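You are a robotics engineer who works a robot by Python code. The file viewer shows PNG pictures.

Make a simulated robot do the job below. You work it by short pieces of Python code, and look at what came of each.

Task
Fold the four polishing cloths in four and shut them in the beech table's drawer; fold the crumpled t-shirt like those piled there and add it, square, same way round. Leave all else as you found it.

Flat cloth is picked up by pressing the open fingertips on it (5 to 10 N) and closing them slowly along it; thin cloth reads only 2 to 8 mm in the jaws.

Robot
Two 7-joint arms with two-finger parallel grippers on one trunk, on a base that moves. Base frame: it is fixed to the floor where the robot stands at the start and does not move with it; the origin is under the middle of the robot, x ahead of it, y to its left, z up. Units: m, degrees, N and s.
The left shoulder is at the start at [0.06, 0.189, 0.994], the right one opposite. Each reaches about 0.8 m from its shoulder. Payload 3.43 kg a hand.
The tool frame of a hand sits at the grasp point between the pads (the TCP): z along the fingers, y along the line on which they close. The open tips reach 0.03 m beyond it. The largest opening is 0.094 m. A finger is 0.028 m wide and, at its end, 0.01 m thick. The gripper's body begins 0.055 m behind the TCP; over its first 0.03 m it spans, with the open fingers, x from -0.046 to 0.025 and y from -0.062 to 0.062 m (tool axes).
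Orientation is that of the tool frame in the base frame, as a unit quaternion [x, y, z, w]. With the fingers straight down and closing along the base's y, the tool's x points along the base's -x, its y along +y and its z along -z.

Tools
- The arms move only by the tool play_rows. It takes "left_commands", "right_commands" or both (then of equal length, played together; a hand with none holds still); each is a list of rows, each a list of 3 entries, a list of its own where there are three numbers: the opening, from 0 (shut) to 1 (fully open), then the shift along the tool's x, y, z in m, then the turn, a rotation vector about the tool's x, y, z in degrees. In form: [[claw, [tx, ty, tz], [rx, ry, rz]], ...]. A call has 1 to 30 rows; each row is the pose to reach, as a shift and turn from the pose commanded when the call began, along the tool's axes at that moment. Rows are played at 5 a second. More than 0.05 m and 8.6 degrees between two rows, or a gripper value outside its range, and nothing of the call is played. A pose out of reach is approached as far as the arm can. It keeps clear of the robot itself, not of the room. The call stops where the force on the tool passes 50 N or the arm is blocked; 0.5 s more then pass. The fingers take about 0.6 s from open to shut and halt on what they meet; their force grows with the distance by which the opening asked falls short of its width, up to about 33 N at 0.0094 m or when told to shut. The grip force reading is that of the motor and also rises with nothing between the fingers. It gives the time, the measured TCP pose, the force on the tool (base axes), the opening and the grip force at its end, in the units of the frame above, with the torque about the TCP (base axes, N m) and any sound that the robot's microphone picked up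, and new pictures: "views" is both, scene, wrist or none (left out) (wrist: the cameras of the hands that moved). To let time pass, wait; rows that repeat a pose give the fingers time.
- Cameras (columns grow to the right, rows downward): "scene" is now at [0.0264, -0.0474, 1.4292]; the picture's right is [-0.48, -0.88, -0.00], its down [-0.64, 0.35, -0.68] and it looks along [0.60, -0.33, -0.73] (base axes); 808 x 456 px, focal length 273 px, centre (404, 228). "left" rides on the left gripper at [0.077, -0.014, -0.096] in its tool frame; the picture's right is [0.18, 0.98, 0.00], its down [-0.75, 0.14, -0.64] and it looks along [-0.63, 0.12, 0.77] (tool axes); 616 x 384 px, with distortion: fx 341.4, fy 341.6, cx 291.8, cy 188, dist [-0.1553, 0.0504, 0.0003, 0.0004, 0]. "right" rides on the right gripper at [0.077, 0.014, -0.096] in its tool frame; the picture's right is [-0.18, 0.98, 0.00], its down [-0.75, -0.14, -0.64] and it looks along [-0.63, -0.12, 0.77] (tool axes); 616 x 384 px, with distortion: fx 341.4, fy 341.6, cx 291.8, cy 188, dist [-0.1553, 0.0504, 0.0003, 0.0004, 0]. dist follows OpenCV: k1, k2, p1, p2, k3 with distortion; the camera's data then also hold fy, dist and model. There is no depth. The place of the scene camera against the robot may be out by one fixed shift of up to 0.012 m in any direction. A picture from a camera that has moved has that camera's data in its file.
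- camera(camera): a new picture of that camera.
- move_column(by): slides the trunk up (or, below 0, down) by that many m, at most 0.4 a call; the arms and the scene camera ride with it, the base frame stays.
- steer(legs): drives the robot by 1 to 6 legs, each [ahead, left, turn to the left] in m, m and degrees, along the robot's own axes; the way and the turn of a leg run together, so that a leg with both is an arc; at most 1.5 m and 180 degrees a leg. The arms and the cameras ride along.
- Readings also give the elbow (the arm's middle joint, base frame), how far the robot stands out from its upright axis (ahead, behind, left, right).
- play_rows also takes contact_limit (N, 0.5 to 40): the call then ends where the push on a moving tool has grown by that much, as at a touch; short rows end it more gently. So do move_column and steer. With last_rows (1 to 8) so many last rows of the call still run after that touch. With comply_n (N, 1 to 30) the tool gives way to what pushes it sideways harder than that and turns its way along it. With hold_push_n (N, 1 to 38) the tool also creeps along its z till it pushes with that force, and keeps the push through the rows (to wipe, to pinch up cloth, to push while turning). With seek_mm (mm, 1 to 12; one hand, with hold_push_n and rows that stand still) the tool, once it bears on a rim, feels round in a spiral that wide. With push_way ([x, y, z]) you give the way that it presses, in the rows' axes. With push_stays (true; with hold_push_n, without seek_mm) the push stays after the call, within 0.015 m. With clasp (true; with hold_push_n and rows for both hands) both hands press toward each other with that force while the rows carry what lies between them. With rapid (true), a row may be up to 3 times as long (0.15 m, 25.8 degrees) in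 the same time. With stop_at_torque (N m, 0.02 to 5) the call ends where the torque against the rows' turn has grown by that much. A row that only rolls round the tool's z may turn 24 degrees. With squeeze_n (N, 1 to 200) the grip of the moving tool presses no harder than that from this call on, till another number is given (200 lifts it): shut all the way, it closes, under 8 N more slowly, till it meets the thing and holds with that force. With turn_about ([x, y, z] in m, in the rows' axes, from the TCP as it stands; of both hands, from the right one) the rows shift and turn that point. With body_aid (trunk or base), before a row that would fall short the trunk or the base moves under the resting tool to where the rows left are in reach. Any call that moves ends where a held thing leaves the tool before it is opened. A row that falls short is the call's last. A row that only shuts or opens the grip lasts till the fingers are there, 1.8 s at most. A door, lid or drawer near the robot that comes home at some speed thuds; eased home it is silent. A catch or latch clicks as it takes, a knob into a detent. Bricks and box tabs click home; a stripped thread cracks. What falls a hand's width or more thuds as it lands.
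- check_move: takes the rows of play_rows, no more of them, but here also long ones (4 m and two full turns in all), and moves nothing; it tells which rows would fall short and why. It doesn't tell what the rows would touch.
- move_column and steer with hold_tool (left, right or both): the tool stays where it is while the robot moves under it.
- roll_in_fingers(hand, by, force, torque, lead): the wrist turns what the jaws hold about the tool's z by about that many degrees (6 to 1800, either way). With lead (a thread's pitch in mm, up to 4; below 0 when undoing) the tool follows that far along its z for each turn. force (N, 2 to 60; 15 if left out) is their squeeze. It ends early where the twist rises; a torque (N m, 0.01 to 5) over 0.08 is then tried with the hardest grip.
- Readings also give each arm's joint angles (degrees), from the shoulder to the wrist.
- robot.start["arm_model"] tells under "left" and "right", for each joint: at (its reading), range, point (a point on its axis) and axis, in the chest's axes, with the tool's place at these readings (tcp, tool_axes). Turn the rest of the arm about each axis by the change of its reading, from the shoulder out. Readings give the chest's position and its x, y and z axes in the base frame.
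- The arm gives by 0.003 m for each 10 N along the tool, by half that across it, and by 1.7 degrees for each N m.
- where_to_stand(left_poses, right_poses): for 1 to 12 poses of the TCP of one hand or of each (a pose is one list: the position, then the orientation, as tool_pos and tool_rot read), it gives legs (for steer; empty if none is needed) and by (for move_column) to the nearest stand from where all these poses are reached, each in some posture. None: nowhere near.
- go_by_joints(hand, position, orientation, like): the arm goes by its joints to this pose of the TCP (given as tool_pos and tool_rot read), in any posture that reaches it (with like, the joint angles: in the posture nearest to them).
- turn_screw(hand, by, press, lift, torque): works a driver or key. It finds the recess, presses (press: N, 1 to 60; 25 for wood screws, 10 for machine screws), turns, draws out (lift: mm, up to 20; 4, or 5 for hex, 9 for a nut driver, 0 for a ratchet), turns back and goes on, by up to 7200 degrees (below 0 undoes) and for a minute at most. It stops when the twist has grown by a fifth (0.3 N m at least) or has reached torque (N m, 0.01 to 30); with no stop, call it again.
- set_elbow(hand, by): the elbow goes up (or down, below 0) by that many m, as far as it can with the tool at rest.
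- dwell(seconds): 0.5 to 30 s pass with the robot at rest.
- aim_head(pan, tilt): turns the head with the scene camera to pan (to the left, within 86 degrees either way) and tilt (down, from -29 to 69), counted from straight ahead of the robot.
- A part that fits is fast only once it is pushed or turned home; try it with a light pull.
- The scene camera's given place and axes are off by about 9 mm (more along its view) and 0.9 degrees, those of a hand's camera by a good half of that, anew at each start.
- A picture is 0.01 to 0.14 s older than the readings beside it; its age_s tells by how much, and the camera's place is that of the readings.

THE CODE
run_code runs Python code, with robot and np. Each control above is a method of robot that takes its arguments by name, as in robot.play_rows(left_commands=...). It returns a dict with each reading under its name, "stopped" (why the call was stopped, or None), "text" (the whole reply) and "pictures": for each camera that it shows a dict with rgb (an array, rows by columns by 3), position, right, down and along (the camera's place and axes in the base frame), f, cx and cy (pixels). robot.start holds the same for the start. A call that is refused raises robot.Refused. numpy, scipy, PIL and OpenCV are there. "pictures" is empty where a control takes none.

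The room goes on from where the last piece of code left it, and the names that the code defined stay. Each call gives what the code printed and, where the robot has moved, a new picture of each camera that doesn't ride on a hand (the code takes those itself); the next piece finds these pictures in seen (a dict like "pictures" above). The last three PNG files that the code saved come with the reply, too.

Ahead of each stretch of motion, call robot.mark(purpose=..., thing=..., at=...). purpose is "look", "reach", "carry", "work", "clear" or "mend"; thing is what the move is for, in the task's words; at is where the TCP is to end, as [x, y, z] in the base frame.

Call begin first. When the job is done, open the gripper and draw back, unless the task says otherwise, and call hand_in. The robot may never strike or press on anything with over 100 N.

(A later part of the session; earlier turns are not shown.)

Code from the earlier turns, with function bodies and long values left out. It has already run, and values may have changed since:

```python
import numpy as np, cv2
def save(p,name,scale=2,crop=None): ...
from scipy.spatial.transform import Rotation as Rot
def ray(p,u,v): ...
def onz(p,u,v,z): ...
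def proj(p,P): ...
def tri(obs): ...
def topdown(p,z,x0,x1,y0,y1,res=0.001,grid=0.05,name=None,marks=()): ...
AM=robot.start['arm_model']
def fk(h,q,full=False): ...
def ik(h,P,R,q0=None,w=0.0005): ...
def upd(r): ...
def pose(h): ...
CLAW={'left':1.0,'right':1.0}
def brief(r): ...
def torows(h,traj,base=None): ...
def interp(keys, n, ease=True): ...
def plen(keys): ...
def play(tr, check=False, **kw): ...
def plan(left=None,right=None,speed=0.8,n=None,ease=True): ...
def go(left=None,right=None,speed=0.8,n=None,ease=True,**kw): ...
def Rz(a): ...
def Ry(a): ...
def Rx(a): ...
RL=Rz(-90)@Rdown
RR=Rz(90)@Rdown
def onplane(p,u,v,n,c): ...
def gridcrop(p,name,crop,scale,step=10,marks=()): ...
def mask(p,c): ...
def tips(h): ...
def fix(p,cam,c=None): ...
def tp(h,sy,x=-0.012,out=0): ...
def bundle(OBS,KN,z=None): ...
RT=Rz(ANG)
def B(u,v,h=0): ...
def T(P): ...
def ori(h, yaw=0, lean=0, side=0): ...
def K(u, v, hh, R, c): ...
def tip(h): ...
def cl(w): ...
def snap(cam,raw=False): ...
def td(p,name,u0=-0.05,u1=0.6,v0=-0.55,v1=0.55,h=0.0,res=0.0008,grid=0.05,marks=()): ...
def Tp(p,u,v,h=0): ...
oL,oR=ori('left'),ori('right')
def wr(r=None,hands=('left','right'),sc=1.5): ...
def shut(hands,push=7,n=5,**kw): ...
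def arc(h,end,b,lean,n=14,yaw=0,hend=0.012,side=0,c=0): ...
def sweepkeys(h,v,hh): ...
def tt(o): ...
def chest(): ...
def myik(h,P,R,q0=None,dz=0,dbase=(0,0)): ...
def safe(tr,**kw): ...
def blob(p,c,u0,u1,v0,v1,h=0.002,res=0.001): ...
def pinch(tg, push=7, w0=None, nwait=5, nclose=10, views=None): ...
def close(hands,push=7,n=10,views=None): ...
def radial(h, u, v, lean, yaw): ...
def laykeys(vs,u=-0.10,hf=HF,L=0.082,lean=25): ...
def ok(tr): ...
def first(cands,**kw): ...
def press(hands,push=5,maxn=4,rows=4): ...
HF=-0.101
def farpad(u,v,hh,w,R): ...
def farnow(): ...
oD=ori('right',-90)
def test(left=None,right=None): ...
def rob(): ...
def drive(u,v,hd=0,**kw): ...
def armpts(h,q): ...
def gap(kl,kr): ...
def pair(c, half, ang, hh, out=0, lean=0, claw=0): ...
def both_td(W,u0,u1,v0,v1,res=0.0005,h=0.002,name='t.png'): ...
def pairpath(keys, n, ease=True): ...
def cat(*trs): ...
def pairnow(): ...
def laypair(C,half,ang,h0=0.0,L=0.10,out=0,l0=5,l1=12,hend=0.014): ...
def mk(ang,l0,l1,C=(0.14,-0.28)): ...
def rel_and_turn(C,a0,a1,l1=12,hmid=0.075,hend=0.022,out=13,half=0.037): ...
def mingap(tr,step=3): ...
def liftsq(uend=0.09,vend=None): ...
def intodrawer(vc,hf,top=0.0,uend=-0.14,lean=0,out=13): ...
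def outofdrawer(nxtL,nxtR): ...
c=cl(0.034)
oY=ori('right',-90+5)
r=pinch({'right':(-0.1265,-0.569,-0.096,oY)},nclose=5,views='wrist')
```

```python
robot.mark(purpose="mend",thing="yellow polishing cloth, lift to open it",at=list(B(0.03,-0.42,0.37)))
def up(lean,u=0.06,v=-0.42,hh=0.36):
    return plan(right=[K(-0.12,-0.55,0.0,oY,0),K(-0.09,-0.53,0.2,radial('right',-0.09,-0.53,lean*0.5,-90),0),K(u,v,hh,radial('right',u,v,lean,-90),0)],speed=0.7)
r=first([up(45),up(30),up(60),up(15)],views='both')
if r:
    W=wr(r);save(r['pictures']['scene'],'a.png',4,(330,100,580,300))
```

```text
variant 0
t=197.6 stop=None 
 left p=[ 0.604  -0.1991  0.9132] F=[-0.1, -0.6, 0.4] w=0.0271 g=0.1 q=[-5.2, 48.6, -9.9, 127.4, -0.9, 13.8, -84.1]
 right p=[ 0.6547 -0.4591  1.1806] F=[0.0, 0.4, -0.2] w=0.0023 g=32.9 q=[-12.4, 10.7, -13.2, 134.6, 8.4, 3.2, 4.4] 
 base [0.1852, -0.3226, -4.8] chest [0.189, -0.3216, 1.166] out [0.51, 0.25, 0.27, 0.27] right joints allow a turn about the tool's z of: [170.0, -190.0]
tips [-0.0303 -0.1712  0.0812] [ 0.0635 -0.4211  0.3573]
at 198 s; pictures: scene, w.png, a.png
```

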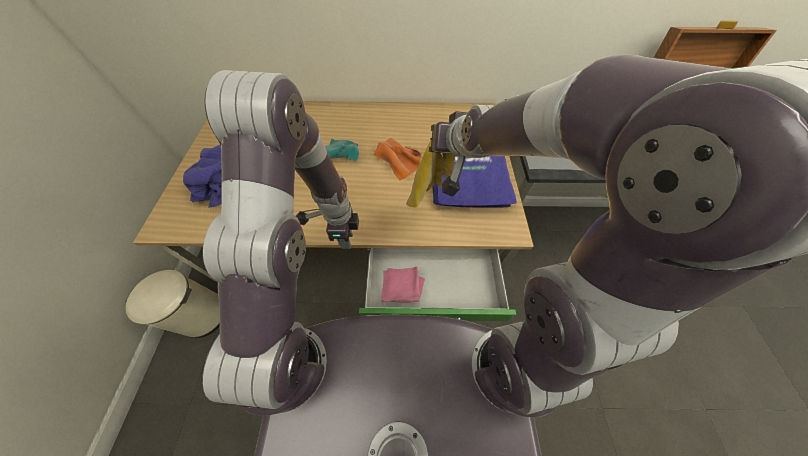

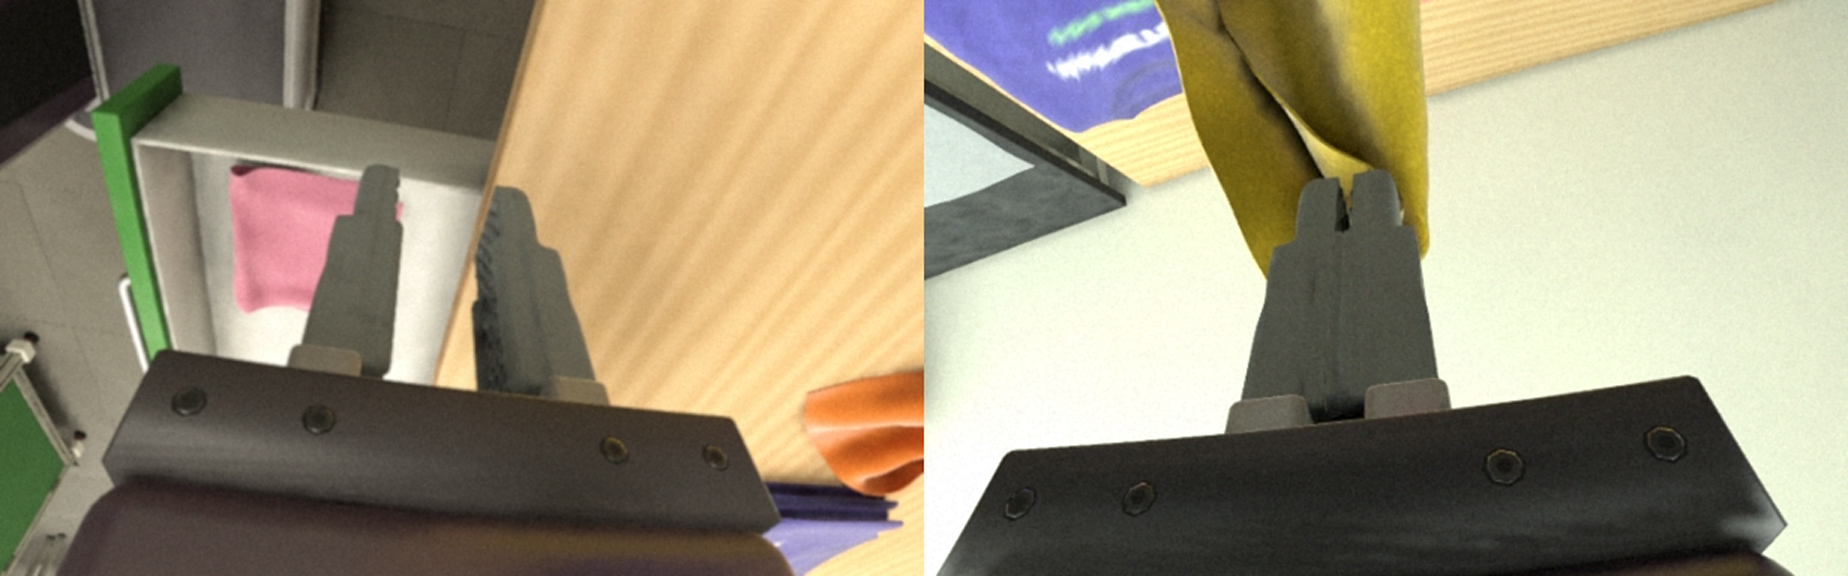

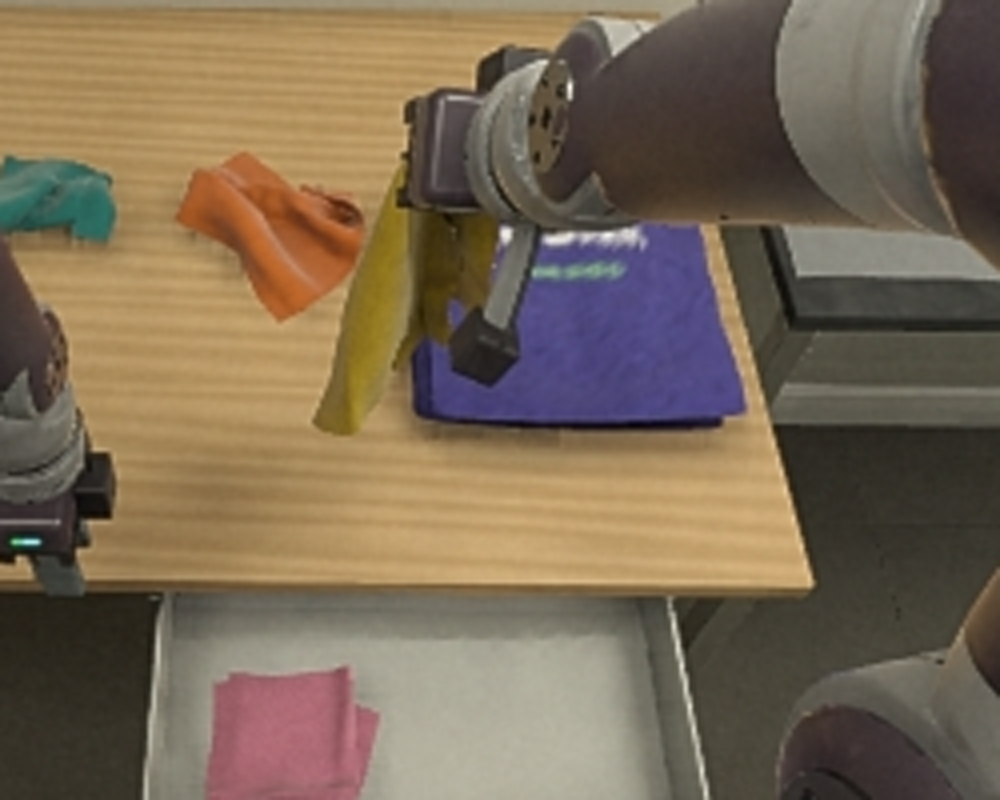

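```python
r=drive(-0.32,-0.17)
t0=tip('right');print(t0,tip('left'))
def draglay(lean0=40):
    ks=[K(0.15,-0.06,0.35,radial('right',0.15,-0.06,lean0,-90),0),K(0.15,-0.10,0.28,radial('right',0.15,-0.1,30,-90),0),K(0.15,-0.22,0.12,radial('right',0.15,-0.22,12,-90),0),K(0.15,-0.36,0.03,oD,0),K(0.15,-0.38,0.018,oD,0)]
    return plan(right=ks,left=[K(0.1,0.15,0.16,oL,cl(.034)),K(0.1,0.16,0.14,oL,cl(.034))],speed=0.65)
tr=draglay();print(len(tr['left']),mingap(tr))
r=first([tr],views='both')
if r:
    W=wr(r);td(fix(r['pictures']['scene'],'scene'),'t.png',-0.02,0.36,-0.5,0.1,res=0.0005)
```

```text
stopped None rob [-0.3151 -0.1688 -0.1   ]
[ 0.1804 -0.2614  0.3574] [ 0.0866 -0.0115  0.081 ]
25 0.061
variant 0
t=211.0 stop=None 
 left p=[0.7628 0.12   0.9718] F=[0.0, -0.4, 0.4] w=0.0333 g=0.0 q=[21.7, 43.7, -12.4, 119.9, 0.0, 28.6, -111.9]
 right p=[ 0.766  -0.4229  0.8494] F=[-0.2, 0.5, 0.3] w=0.0023 g=32.8 q=[3.0, 57.1, 2.9, 101.7, -0.3, 18.2, -2.7] 
 base [0.3205, -0.1719, -5.1] chest [0.3209, -0.1737, 1.1658] out [0.52, 0.26, 0.43, 0.26] left joints allow a turn about the tool's z of: [60.0, -280.0] right joints allow a turn about the tool's z of: [170.0, -170.0]
tips [0.1001 0.1605 0.1398] [ 0.1506 -0.3802  0.0174]
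at 211 s; pictures: scene, w.png, t.png
```

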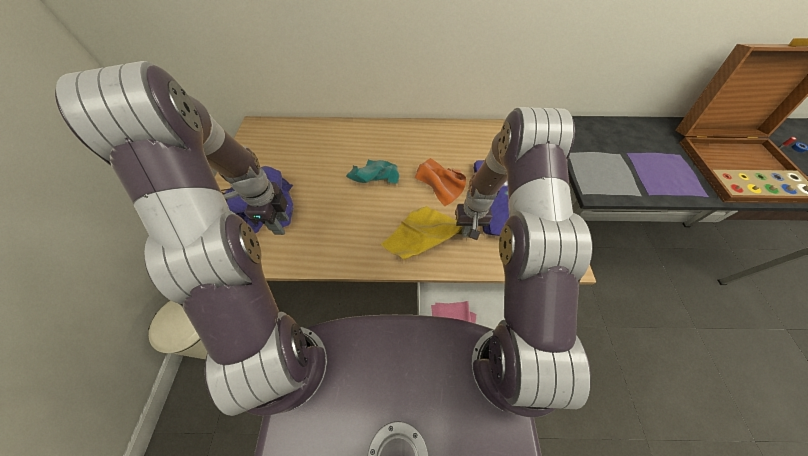

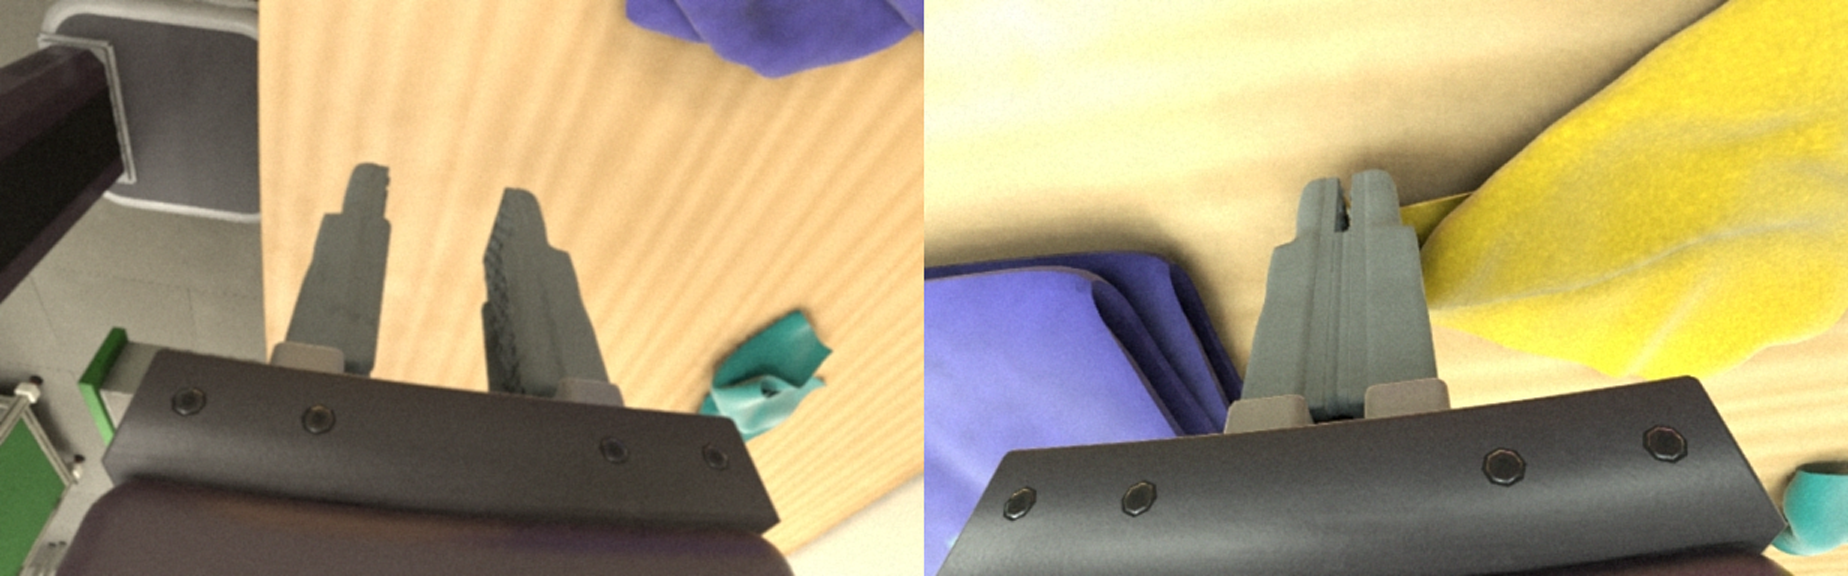

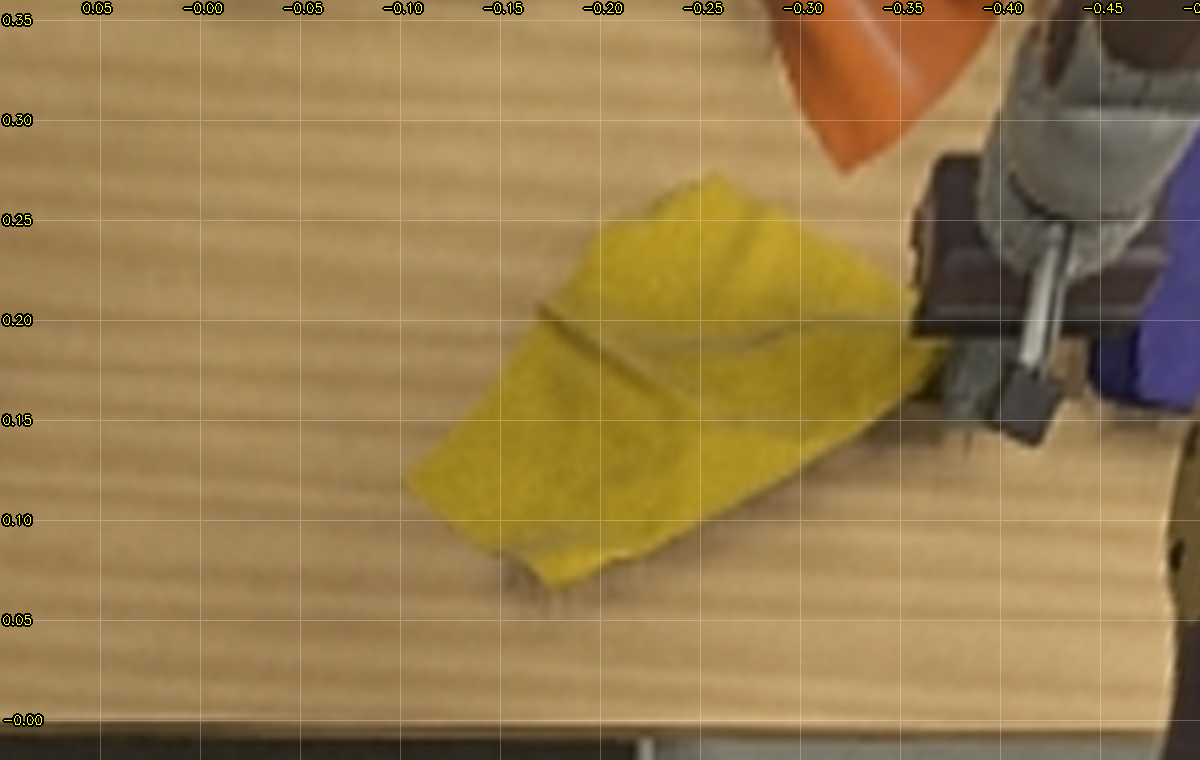

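```python
robot.mark(purpose="mend",thing="yellow polishing cloth, second corner",at=list(B(0.245,-0.255,0.03)))
oB=ori('left',-40);c=cl(0.034)
tr=plan(left=[K(0.2,-0.1,0.1,ori('left',-25),c),K(0.235,-0.235,0.05,oB,c)])
print(gap(tr['left'][-1],(*pose('right'),0)))
r=first([tr],views='wrist')
if r:
    W=wr(r,('left',),2);td(W['left'],'t.png',0.05,0.36,-0.42,-0.08,h=0.002,res=0.0003,marks=[tip('left')]);
```

```text
(np.float64(0.056), array([ -27.,   82.,  -16.,   61.,   -0.,   53., -103.]), array([  3.,  57.,   3., 101.,  -0.,  18.,  -3.]))
variant 0
t=214.6 stop=None 
 left p=[ 0.8636 -0.2861  0.8833] F=[-0.2, -0.7, 0.2] w=0.0333 g=0.1 q=[-27.4, 80.2, -14.6, 62.0, -0.3, 52.1, -102.3]
 right p=[ 0.7658 -0.4236  0.8494] F=[-0.1, 0.3, 0.3] w=0.0023 g=32.6 q=[3.0, 57.0, 2.9, 101.9, -0.2, 18.2, -2.7] 
 base [0.3205, -0.1719, -5.1] chest [0.3211, -0.1755, 1.1657] out [0.61, 0.26, 0.28, 0.26] left joints allow a turn about the tool's z of: [70.0, -270.0]
tips [ 0.2361 -0.2353  0.0513] [ 0.1504 -0.3808  0.0174]
at 215 s; pictures: scene, w.png, t.png
```

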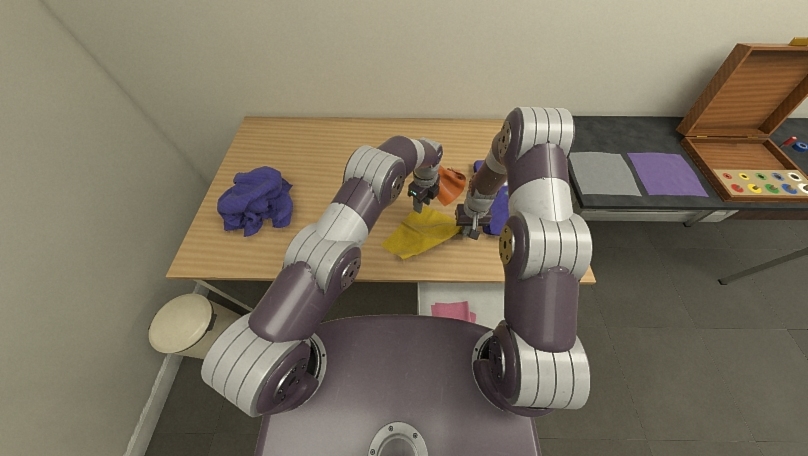

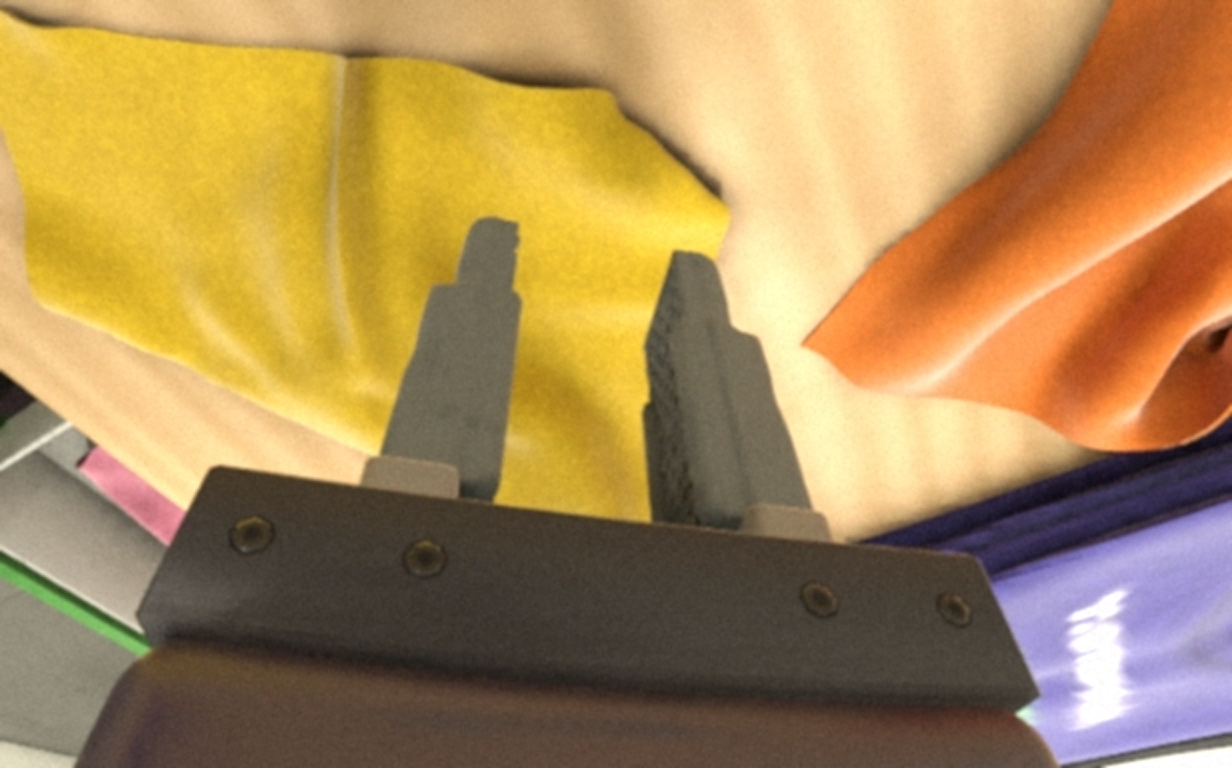

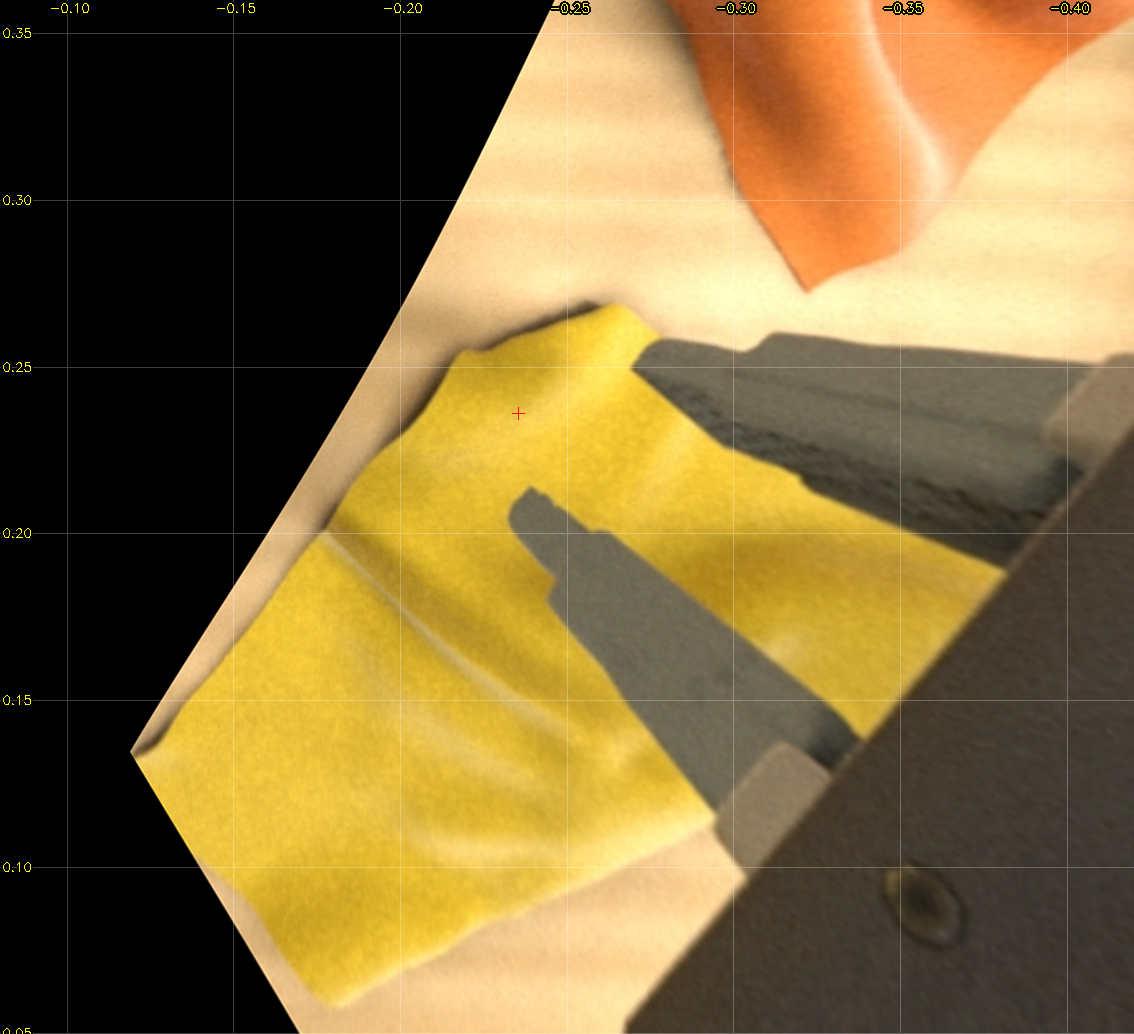

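```python
r=go(left=[K(0.248,-0.244,0.016,oB,c)],n=3)
r=pinch({'left':(0.248,-0.244,0.007,oB)},nclose=4,views='wrist')
W=wr(r)
```

```text
pressed {'left': (array([ 0.2446, -0.242 ,  0.0022]), [-0.7, 1.4, 7.9])}
t=225.6 stop=None 
 left p=[ 0.8724 -0.2936  0.8347] F=[-0.3, 0.4, 6.1] w=0.0033 g=4.1 q=[-27.4, 90.9, -14.0, 47.7, 0.2, 55.2, -103.1]
 right p=[ 0.7658 -0.4237  0.8497] F=[-0.2, 0.3, 0.4] w=0.0023 g=33.3 q=[3.0, 57.1, 2.9, 101.7, -0.2, 18.3, -2.7] 
 base [0.3205, -0.1719, -5.1] chest [0.3202, -0.1753, 1.1659] out [0.62, 0.26, 0.28, 0.26] left joints allow a turn about the tool's z of: [70.0, -270.0]
at 226 s; pictures: scene, w.png
```

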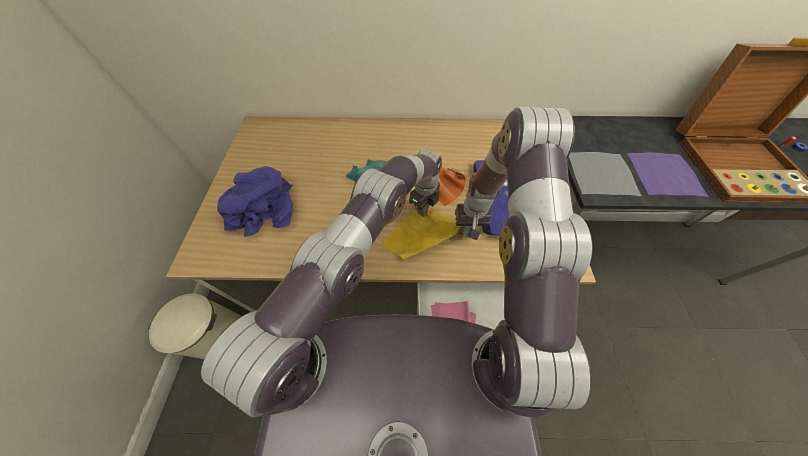

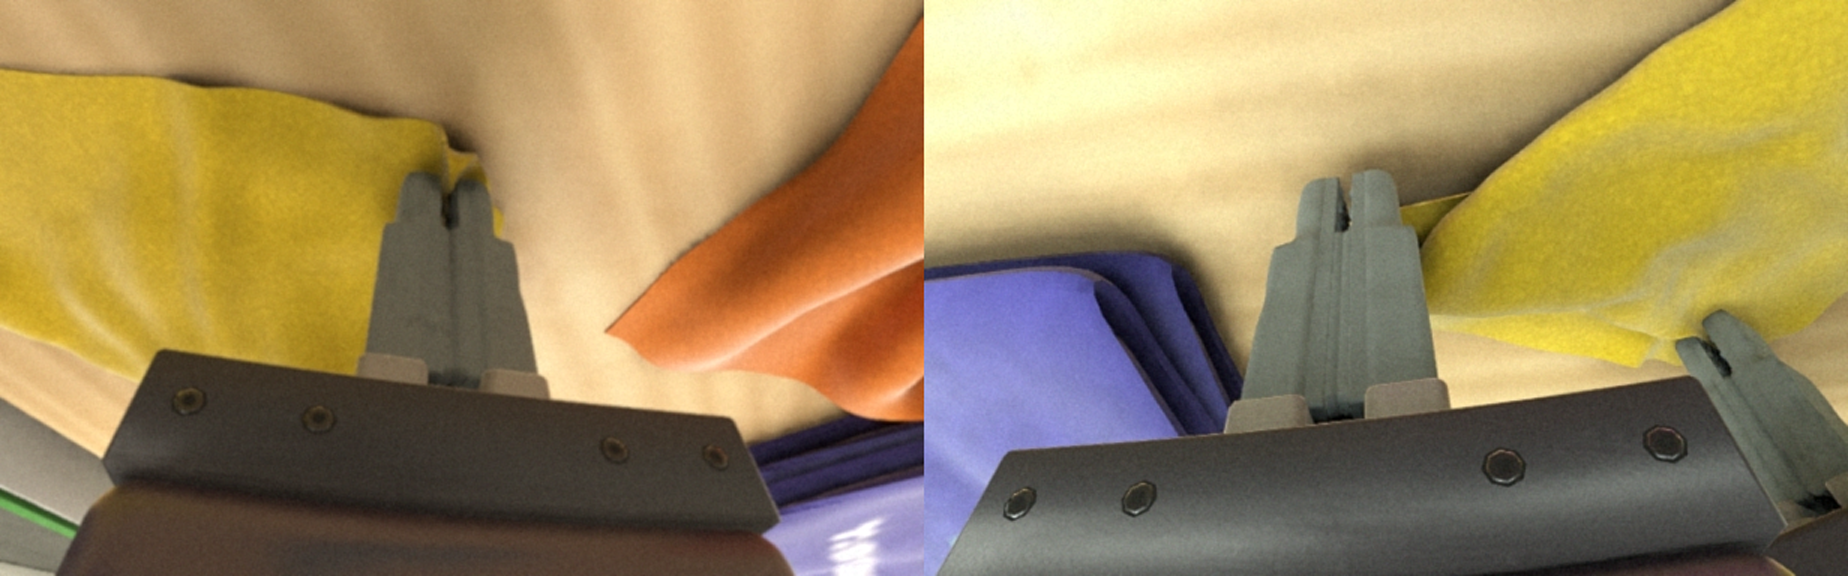

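```python
robot.mark(purpose="mend",thing="yellow polishing cloth, spread it",at=list(B(0.2,-0.02,0.28)))
def radpair(cu,cv,half,hh,lean,claw=0):
    return K(cu,cv+half,hh,radial('left',cu,cv+half,lean,0),claw),K(cu,cv-half,hh,radial('right',cu,cv-half,lean,0),claw)
a=pair((0.19,-0.27),0.09,-35,0.10,0,5);b=pair((0.2,-0.19),0.097,-12,0.21,0,15);e=pair((0.23,-0.13),0.102,0,0.255,0,28)
a=(a[0],(a[1][0],ori('right',-60,5),0))
ks={'left':[(*pose('left'),0),a[0],b[0],e[0]],'right':[(*pose('right'),0),a[1],b[1],e[1]]}
def seg(ks,ns): return {h:sum([interp(k[i:i+2],n,False) for i,n in enumerate(ns)],[]) for h,k in ks.items()}
tr=seg(ks,[6,8,5])
print([round(np.linalg.norm((a_[0]+.03*a_[1][:,2])-(b_[0]+.03*b_[1][:,2])),3) for a_,b_ in zip(tr['left'],tr['right'])],mingap(tr))
r=first([tr],views='both')
if r:
    W=wr(r);save(r['pictures']['scene'],'a.png',5,(320,90,520,260))
```

```text
[np.float64(0.17), np.float64(0.172), np.float64(0.174), np.float64(0.175), np.float64(0.177), np.float64(0.179), np.float64(0.179), np.float64(0.18), np.float64(0.181), np.float64(0.183), np.float64(0.185), np.float64(0.188), np.float64(0.191), np.float64(0.194), np.float64(0.195), np.float64(0.197), np.float64(0.199), np.float64(0.201), np.float64(0.204)] 0.058
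variant 0
t=229.9 stop=None 
 left p=[ 0.8594 -0.0766  1.0805] F=[-0.5, -3.6, 0.4] w=0.0020 g=32.6 q=[-7.1, 28.3, -5.8, 115.2, -13.1, 14.9, -70.8]
 right p=[ 0.8443 -0.2791  1.0848] F=[0.2, 3.7, -0.1] w=0.0023 g=32.7 q=[-18.9, 29.5, -3.5, 108.7, -25.6, 20.3, -49.2] 
 base [0.3205, -0.1719, -5.1] chest [0.3202, -0.1738, 1.1657] out [0.56, 0.26, 0.26, 0.27] left joints allow a turn about the tool's z of: [100.0, -240.0] right joints allow a turn about the tool's z of: [220.0, -120.0]
tips [ 0.2275 -0.0269  0.252 ] [ 0.2302 -0.2299  0.2563]
at 230 s; pictures: scene, w.png, a.png
```

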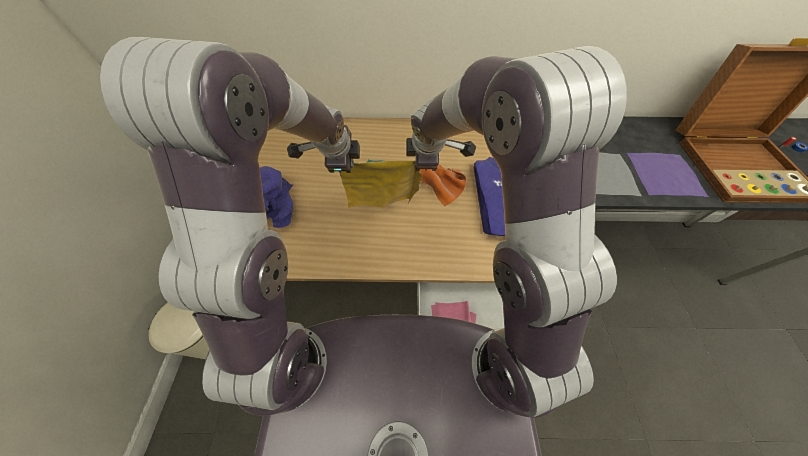

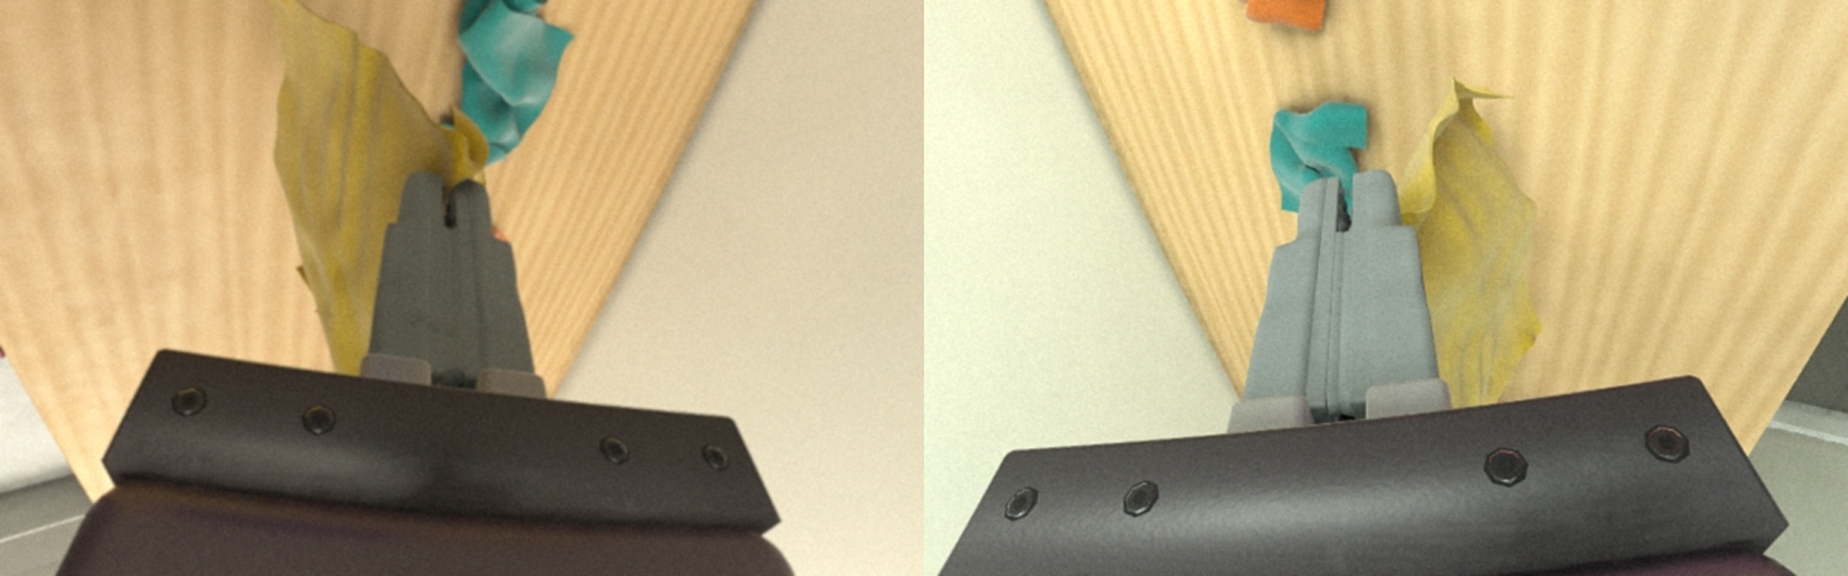

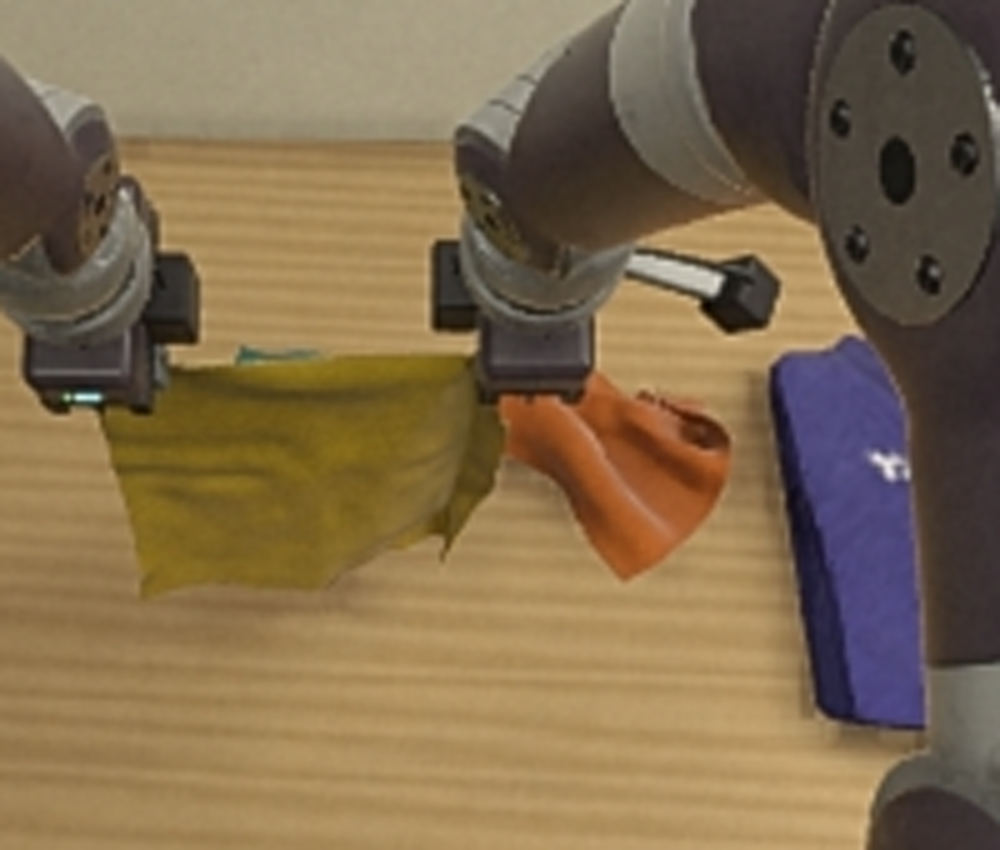

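```python
def layflat(cv,half,u0=0.32,uend=0.06,L=0.215,l0=32,l1=20,rad=False):
    P_=(lambda u,hh,le:radpair(u,cv,half,hh,le)) if rad else (lambda u,hh,le:pair((u,cv),half,0,hh,0,le))
    kk=[P_(u0,L+0.03,l0),P_(u0-0.03,L-0.015,l0),P_(u0-0.11,L*0.5,(l0+l1)/2),P_(uend+0.04,0.035,l1),P_(uend,0.018,l1)]
    ks={'left':[(*pose('left'),0)]+[k[0] for k in kk],'right':[(*pose('right'),0)]+[k[1] for k in kk]}
    return seg(ks,[5,2,5,5,3])
r=first([layflat(-0.13,0.100,rad=True),layflat(-0.13,0.100,l1=8),layflat(-0.13,0.100,l1=0)],views='both')
if r:
    W=wr(r);td(fix(r['pictures']['scene'],'scene'),'t.png',-0.02,0.4,-0.4,0.15,res=0.0005)
```

```text
variant 0
t=235.4 stop=None 
 left p=[ 0.6963 -0.0639  0.8483] F=[-0.1, -3.5, 0.3] w=0.0020 g=33.4 q=[-8.9, 50.6, 9.6, 135.3, 0.5, -35.8, -81.6]
 right p=[ 0.678  -0.2686  0.8471] F=[-0.1, 2.8, 0.0] w=0.0020 g=33.1 q=[-22.2, 28.7, 45.3, 109.1, -0.3, -23.4, -67.1] 
 base [0.3205, -0.1719, -5.1] chest [0.3201, -0.1739, 1.1619] out [0.4, 0.26, 0.26, 0.27] left joints allow a turn about the tool's z of: [90.0, -250.0] right joints allow a turn about the tool's z of: [270.0, -110.0]
tips [ 0.0602 -0.03    0.0181] [ 0.0591 -0.23    0.017 ]
at 235 s; pictures: scene, w.png, t.png
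```

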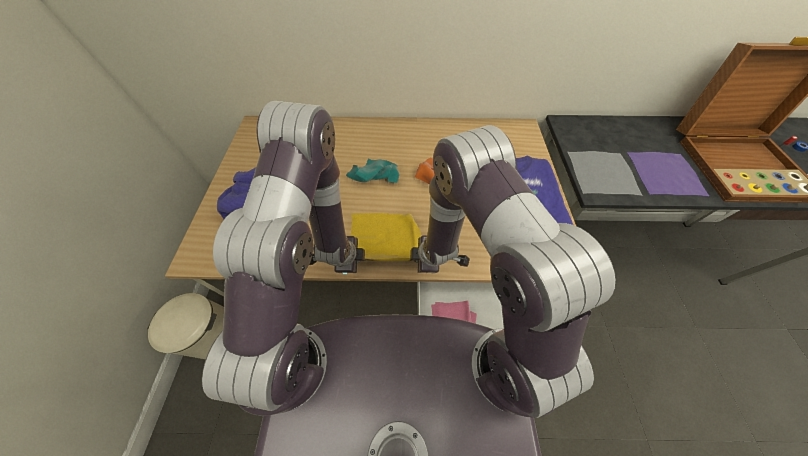

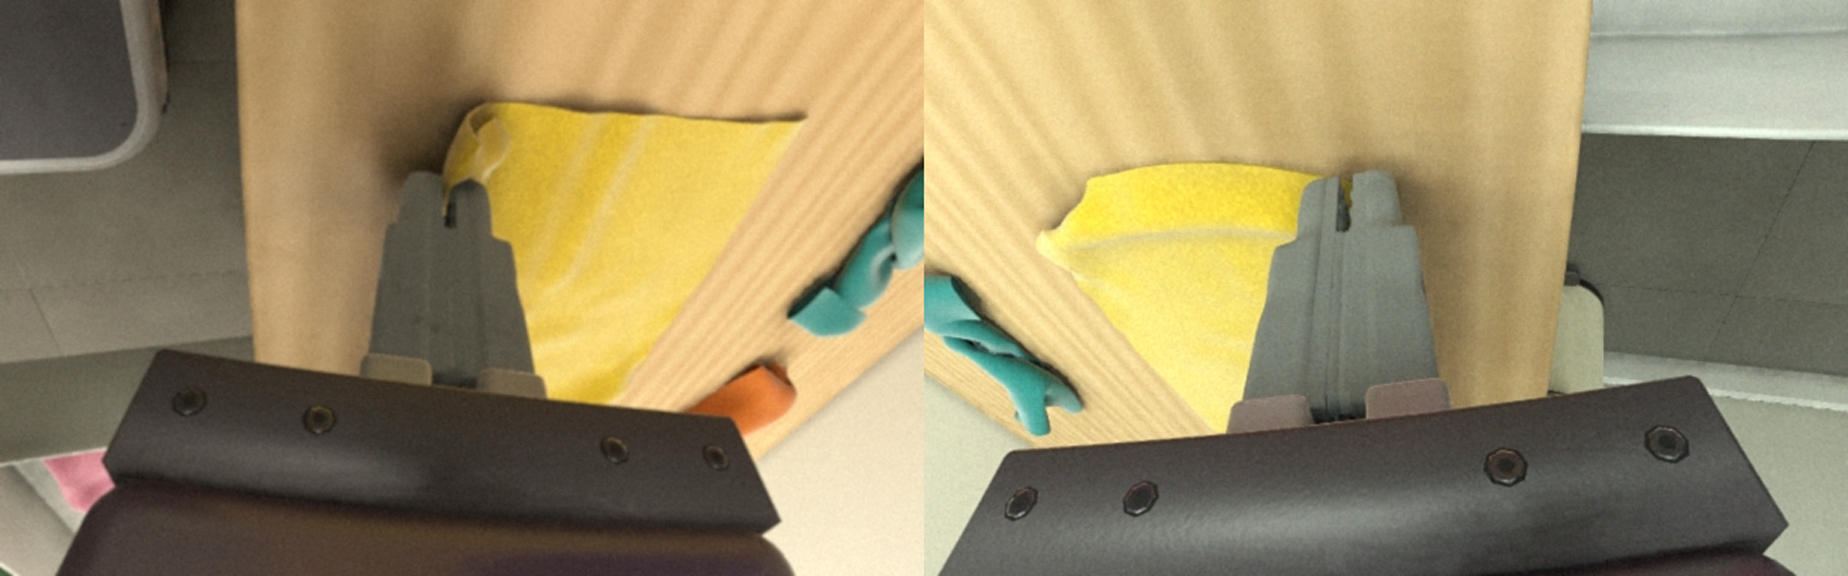

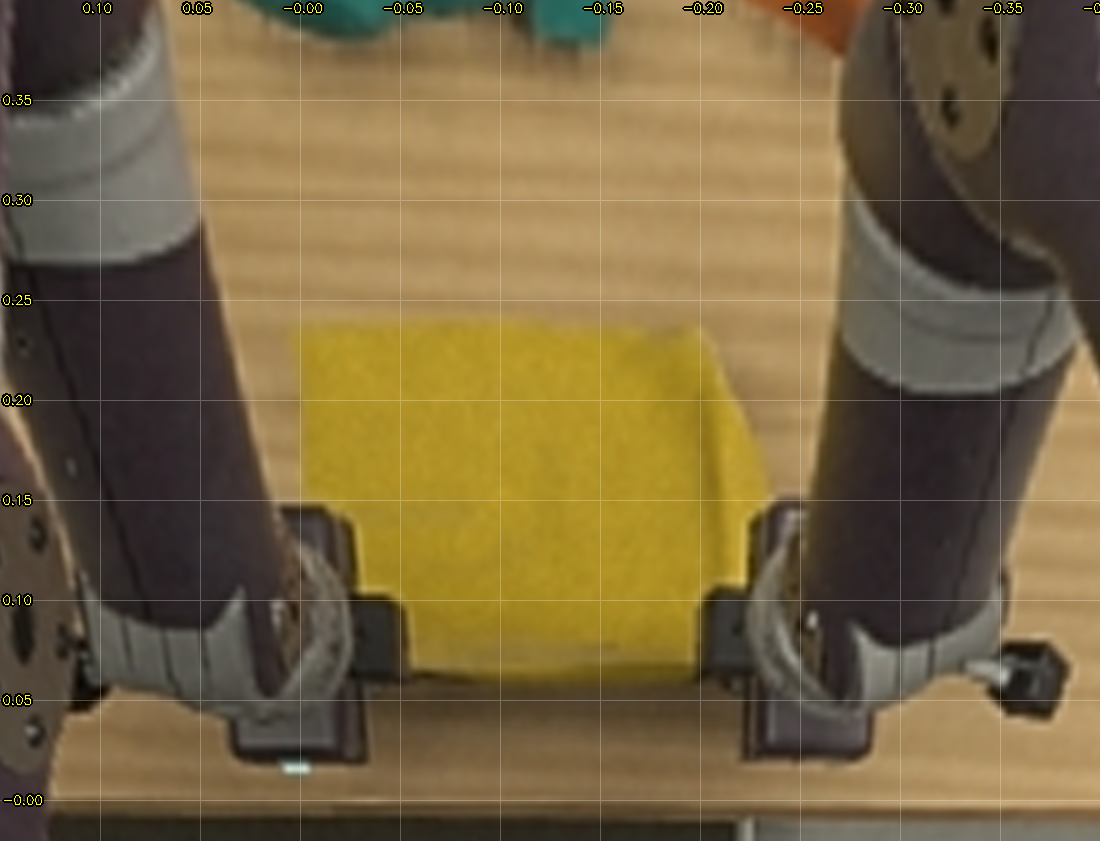

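```python
c=cl(0.042)
def release_to(kL,kR,w=0.035,back=0.012,rise=0.05):
    ks={}
    for h,kk in(('left',kL),('right',kR)):
        t0=tip(h);R_=pose(h)[1]
        ks[h]=[(*pose(h),0),K(t0[0]-0.003,t0[1],t0[2]+0.005,R_,cl(w)),K(t0[0]-back,t0[1],t0[2]+rise,R_,cl(w))]+kk
    a=seg({h:k[:3] for h,k in ks.items()},[3,3])
    n=int(np.ceil(max(plen(k[2:]) for k in ks.values())*1.2/0.8))
    return cat(a,{h:interp(k[2:],n) for h,k in ks.items()})
r=first([release_to([K(0.12,0.02,0.09,oL,c)],[K(0.12,-0.27,0.09,oR,c)])],views='both')
if r:
    W=wr(r);td(fix(r['pictures']['scene'],'scene'),'s.png',-0.02,0.4,-0.4,0.15,res=0.0005);both_td(W,-0.02,0.3,-0.3,0.04,0.0004)
```

```text
0 left hand would fall short: row 9, 10 (row 9: the arm can't take that pose from this posture; short by 0.024 m and 5.0 degrees; another posture of the arm reaches the last pose; with body_aid the robot looks for a place from which the rows are in reach)
NOT PLAYED
at 235 s; pictures: scene
```

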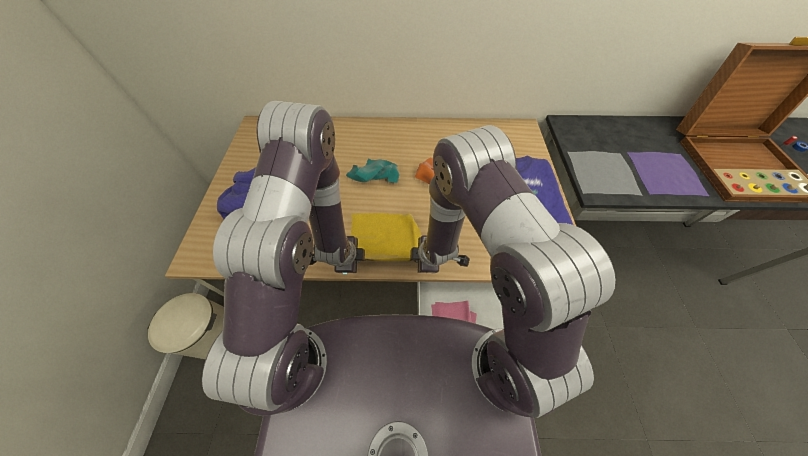

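```python
def radnow(h):
    P,R=pose(h);t=tip(h);c_,A=chest();sh=T(c_+A@np.array(AM[h]['point'][1]));az=np.degrees(np.arctan2(t[1]-sh[1],t[0]-sh[0]))
    z=Rz(-az)@RT.T@R[:,2];lean=np.degrees(np.arctan2(z[0],-z[2]))
    M=(RT@Rz(az)@Ry(-lean)@Rz(-az)).T@R@(RL if h=='left' else RR).T
    yaw=np.degrees(np.arctan2(M[1,0],M[0,0]))
    if h=='right' and yaw>120: yaw-=360
    if h=='left' and yaw<-120: yaw+=360
    return [*t,lean,yaw,CLAW[h]]
def rk(h,a): return K(a[0],a[1],a[2],radial(h,a[0],a[1],a[3],a[4]),a[5])
def rpath(left=None,right=None,n=None,speed=0.8,ease=True,start=None):
    KS={h:np.array([(start or {}).get(h,radnow(h))]+[list(k) for k in ks],float) for h,ks in(('left',left),('right',right)) if ks}
    D={h:np.r_[0,np.cumsum([max(plen([rk(h,a),rk(h,b)]),abs(a[4]-b[4])/8.6,abs(a[5]-b[5])*2,0.05) for a,b in zip(k[:-1],k[1:])])] for h,k in KS.items()}
    if n is None: n=max(2,int(np.ceil(max(d[-1] for d in D.values())*(1.2 if ease else 1)/speed)))
    t=np.arange(1,n+1)/n
    if ease:t=0.6*t+0.4*(3*t*t-2*t**3)
    out={}
    for h,k in KS.items():
        rows=[rk(h,[np.interp(x*D[h][-1],D[h],k[:,j]) for j in range(6)]) for x in t]
        if start is None or h not in start:
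            # fade out any sideways lean of the start pose
            E=Rot.from_matrix(pose(h)[1]@rk(h,k[0])[1].T).as_rotvec();m=max(2,min(n,int(np.ceil(np.degrees(np.linalg.norm(E))/3))))
            rows=[(P+0.03*R[:,2]-0.03*(Rot.from_rotvec(E*max(0,1-(i+1)/m)).as_matrix()@R)[:,2],Rot.from_rotvec(E*max(0,1-(i+1)/m)).as_matrix()@R,c_) for i,(P,R,c_) in enumerate(rows)]
        out[h]=rows
    return out
def rel(h,w=0.035,back=(-0.012,0),rise=0.05):
    a=radnow(h);return [[a[0]+back[0]/4,a[1]+back[1]/4,a[2]+0.005,a[3],a[4],cl(w)],[a[0]+back[0],a[1]+back[1],a[2]+rise,a[3],a[4],cl(w)]]
r=first([rpath(rel('left')+[[0.12,0.02,0.09,0,0,c]],rel('right')+[[0.12,-0.27,0.09,0,0,c]],speed=0.6)],views='both')
if r:
    W=wr(r);td(fix(r['pictures']['scene'],'scene'),'s.png',-0.02,0.4,-0.4,0.15,res=0.0005);both_td(W,-0.02,0.3,-0.3,0.04,0.0004)
```

```text
variant 0
t=238.7 stop=None 
 left p=[ 0.7708 -0.0216  0.9207] F=[0.0, -0.6, 0.3] w=0.0399 g=0.1 q=[0.3, 42.1, 4.7, 112.0, 0.5, 21.2, -91.0]
 right p=[ 0.7451 -0.3102  0.9226] F=[-0.2, 0.5, 0.3] w=0.0389 g=0.1 q=[-13.6, 41.6, 7.0, 108.1, -1.3, 23.6, -74.9] 
 base [0.3205, -0.1719, -5.1] chest [0.3207, -0.174, 1.1654] out [0.49, 0.26, 0.29, 0.27] left joints allow a turn about the tool's z of: [80.0, -260.0] right joints allow a turn about the tool's z of: [250.0, -90.0]
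tips [0.1204 0.02   0.0887] [ 0.1198 -0.27    0.0906]
at 239 s; pictures: scene, w.png, s.png, t.png
```

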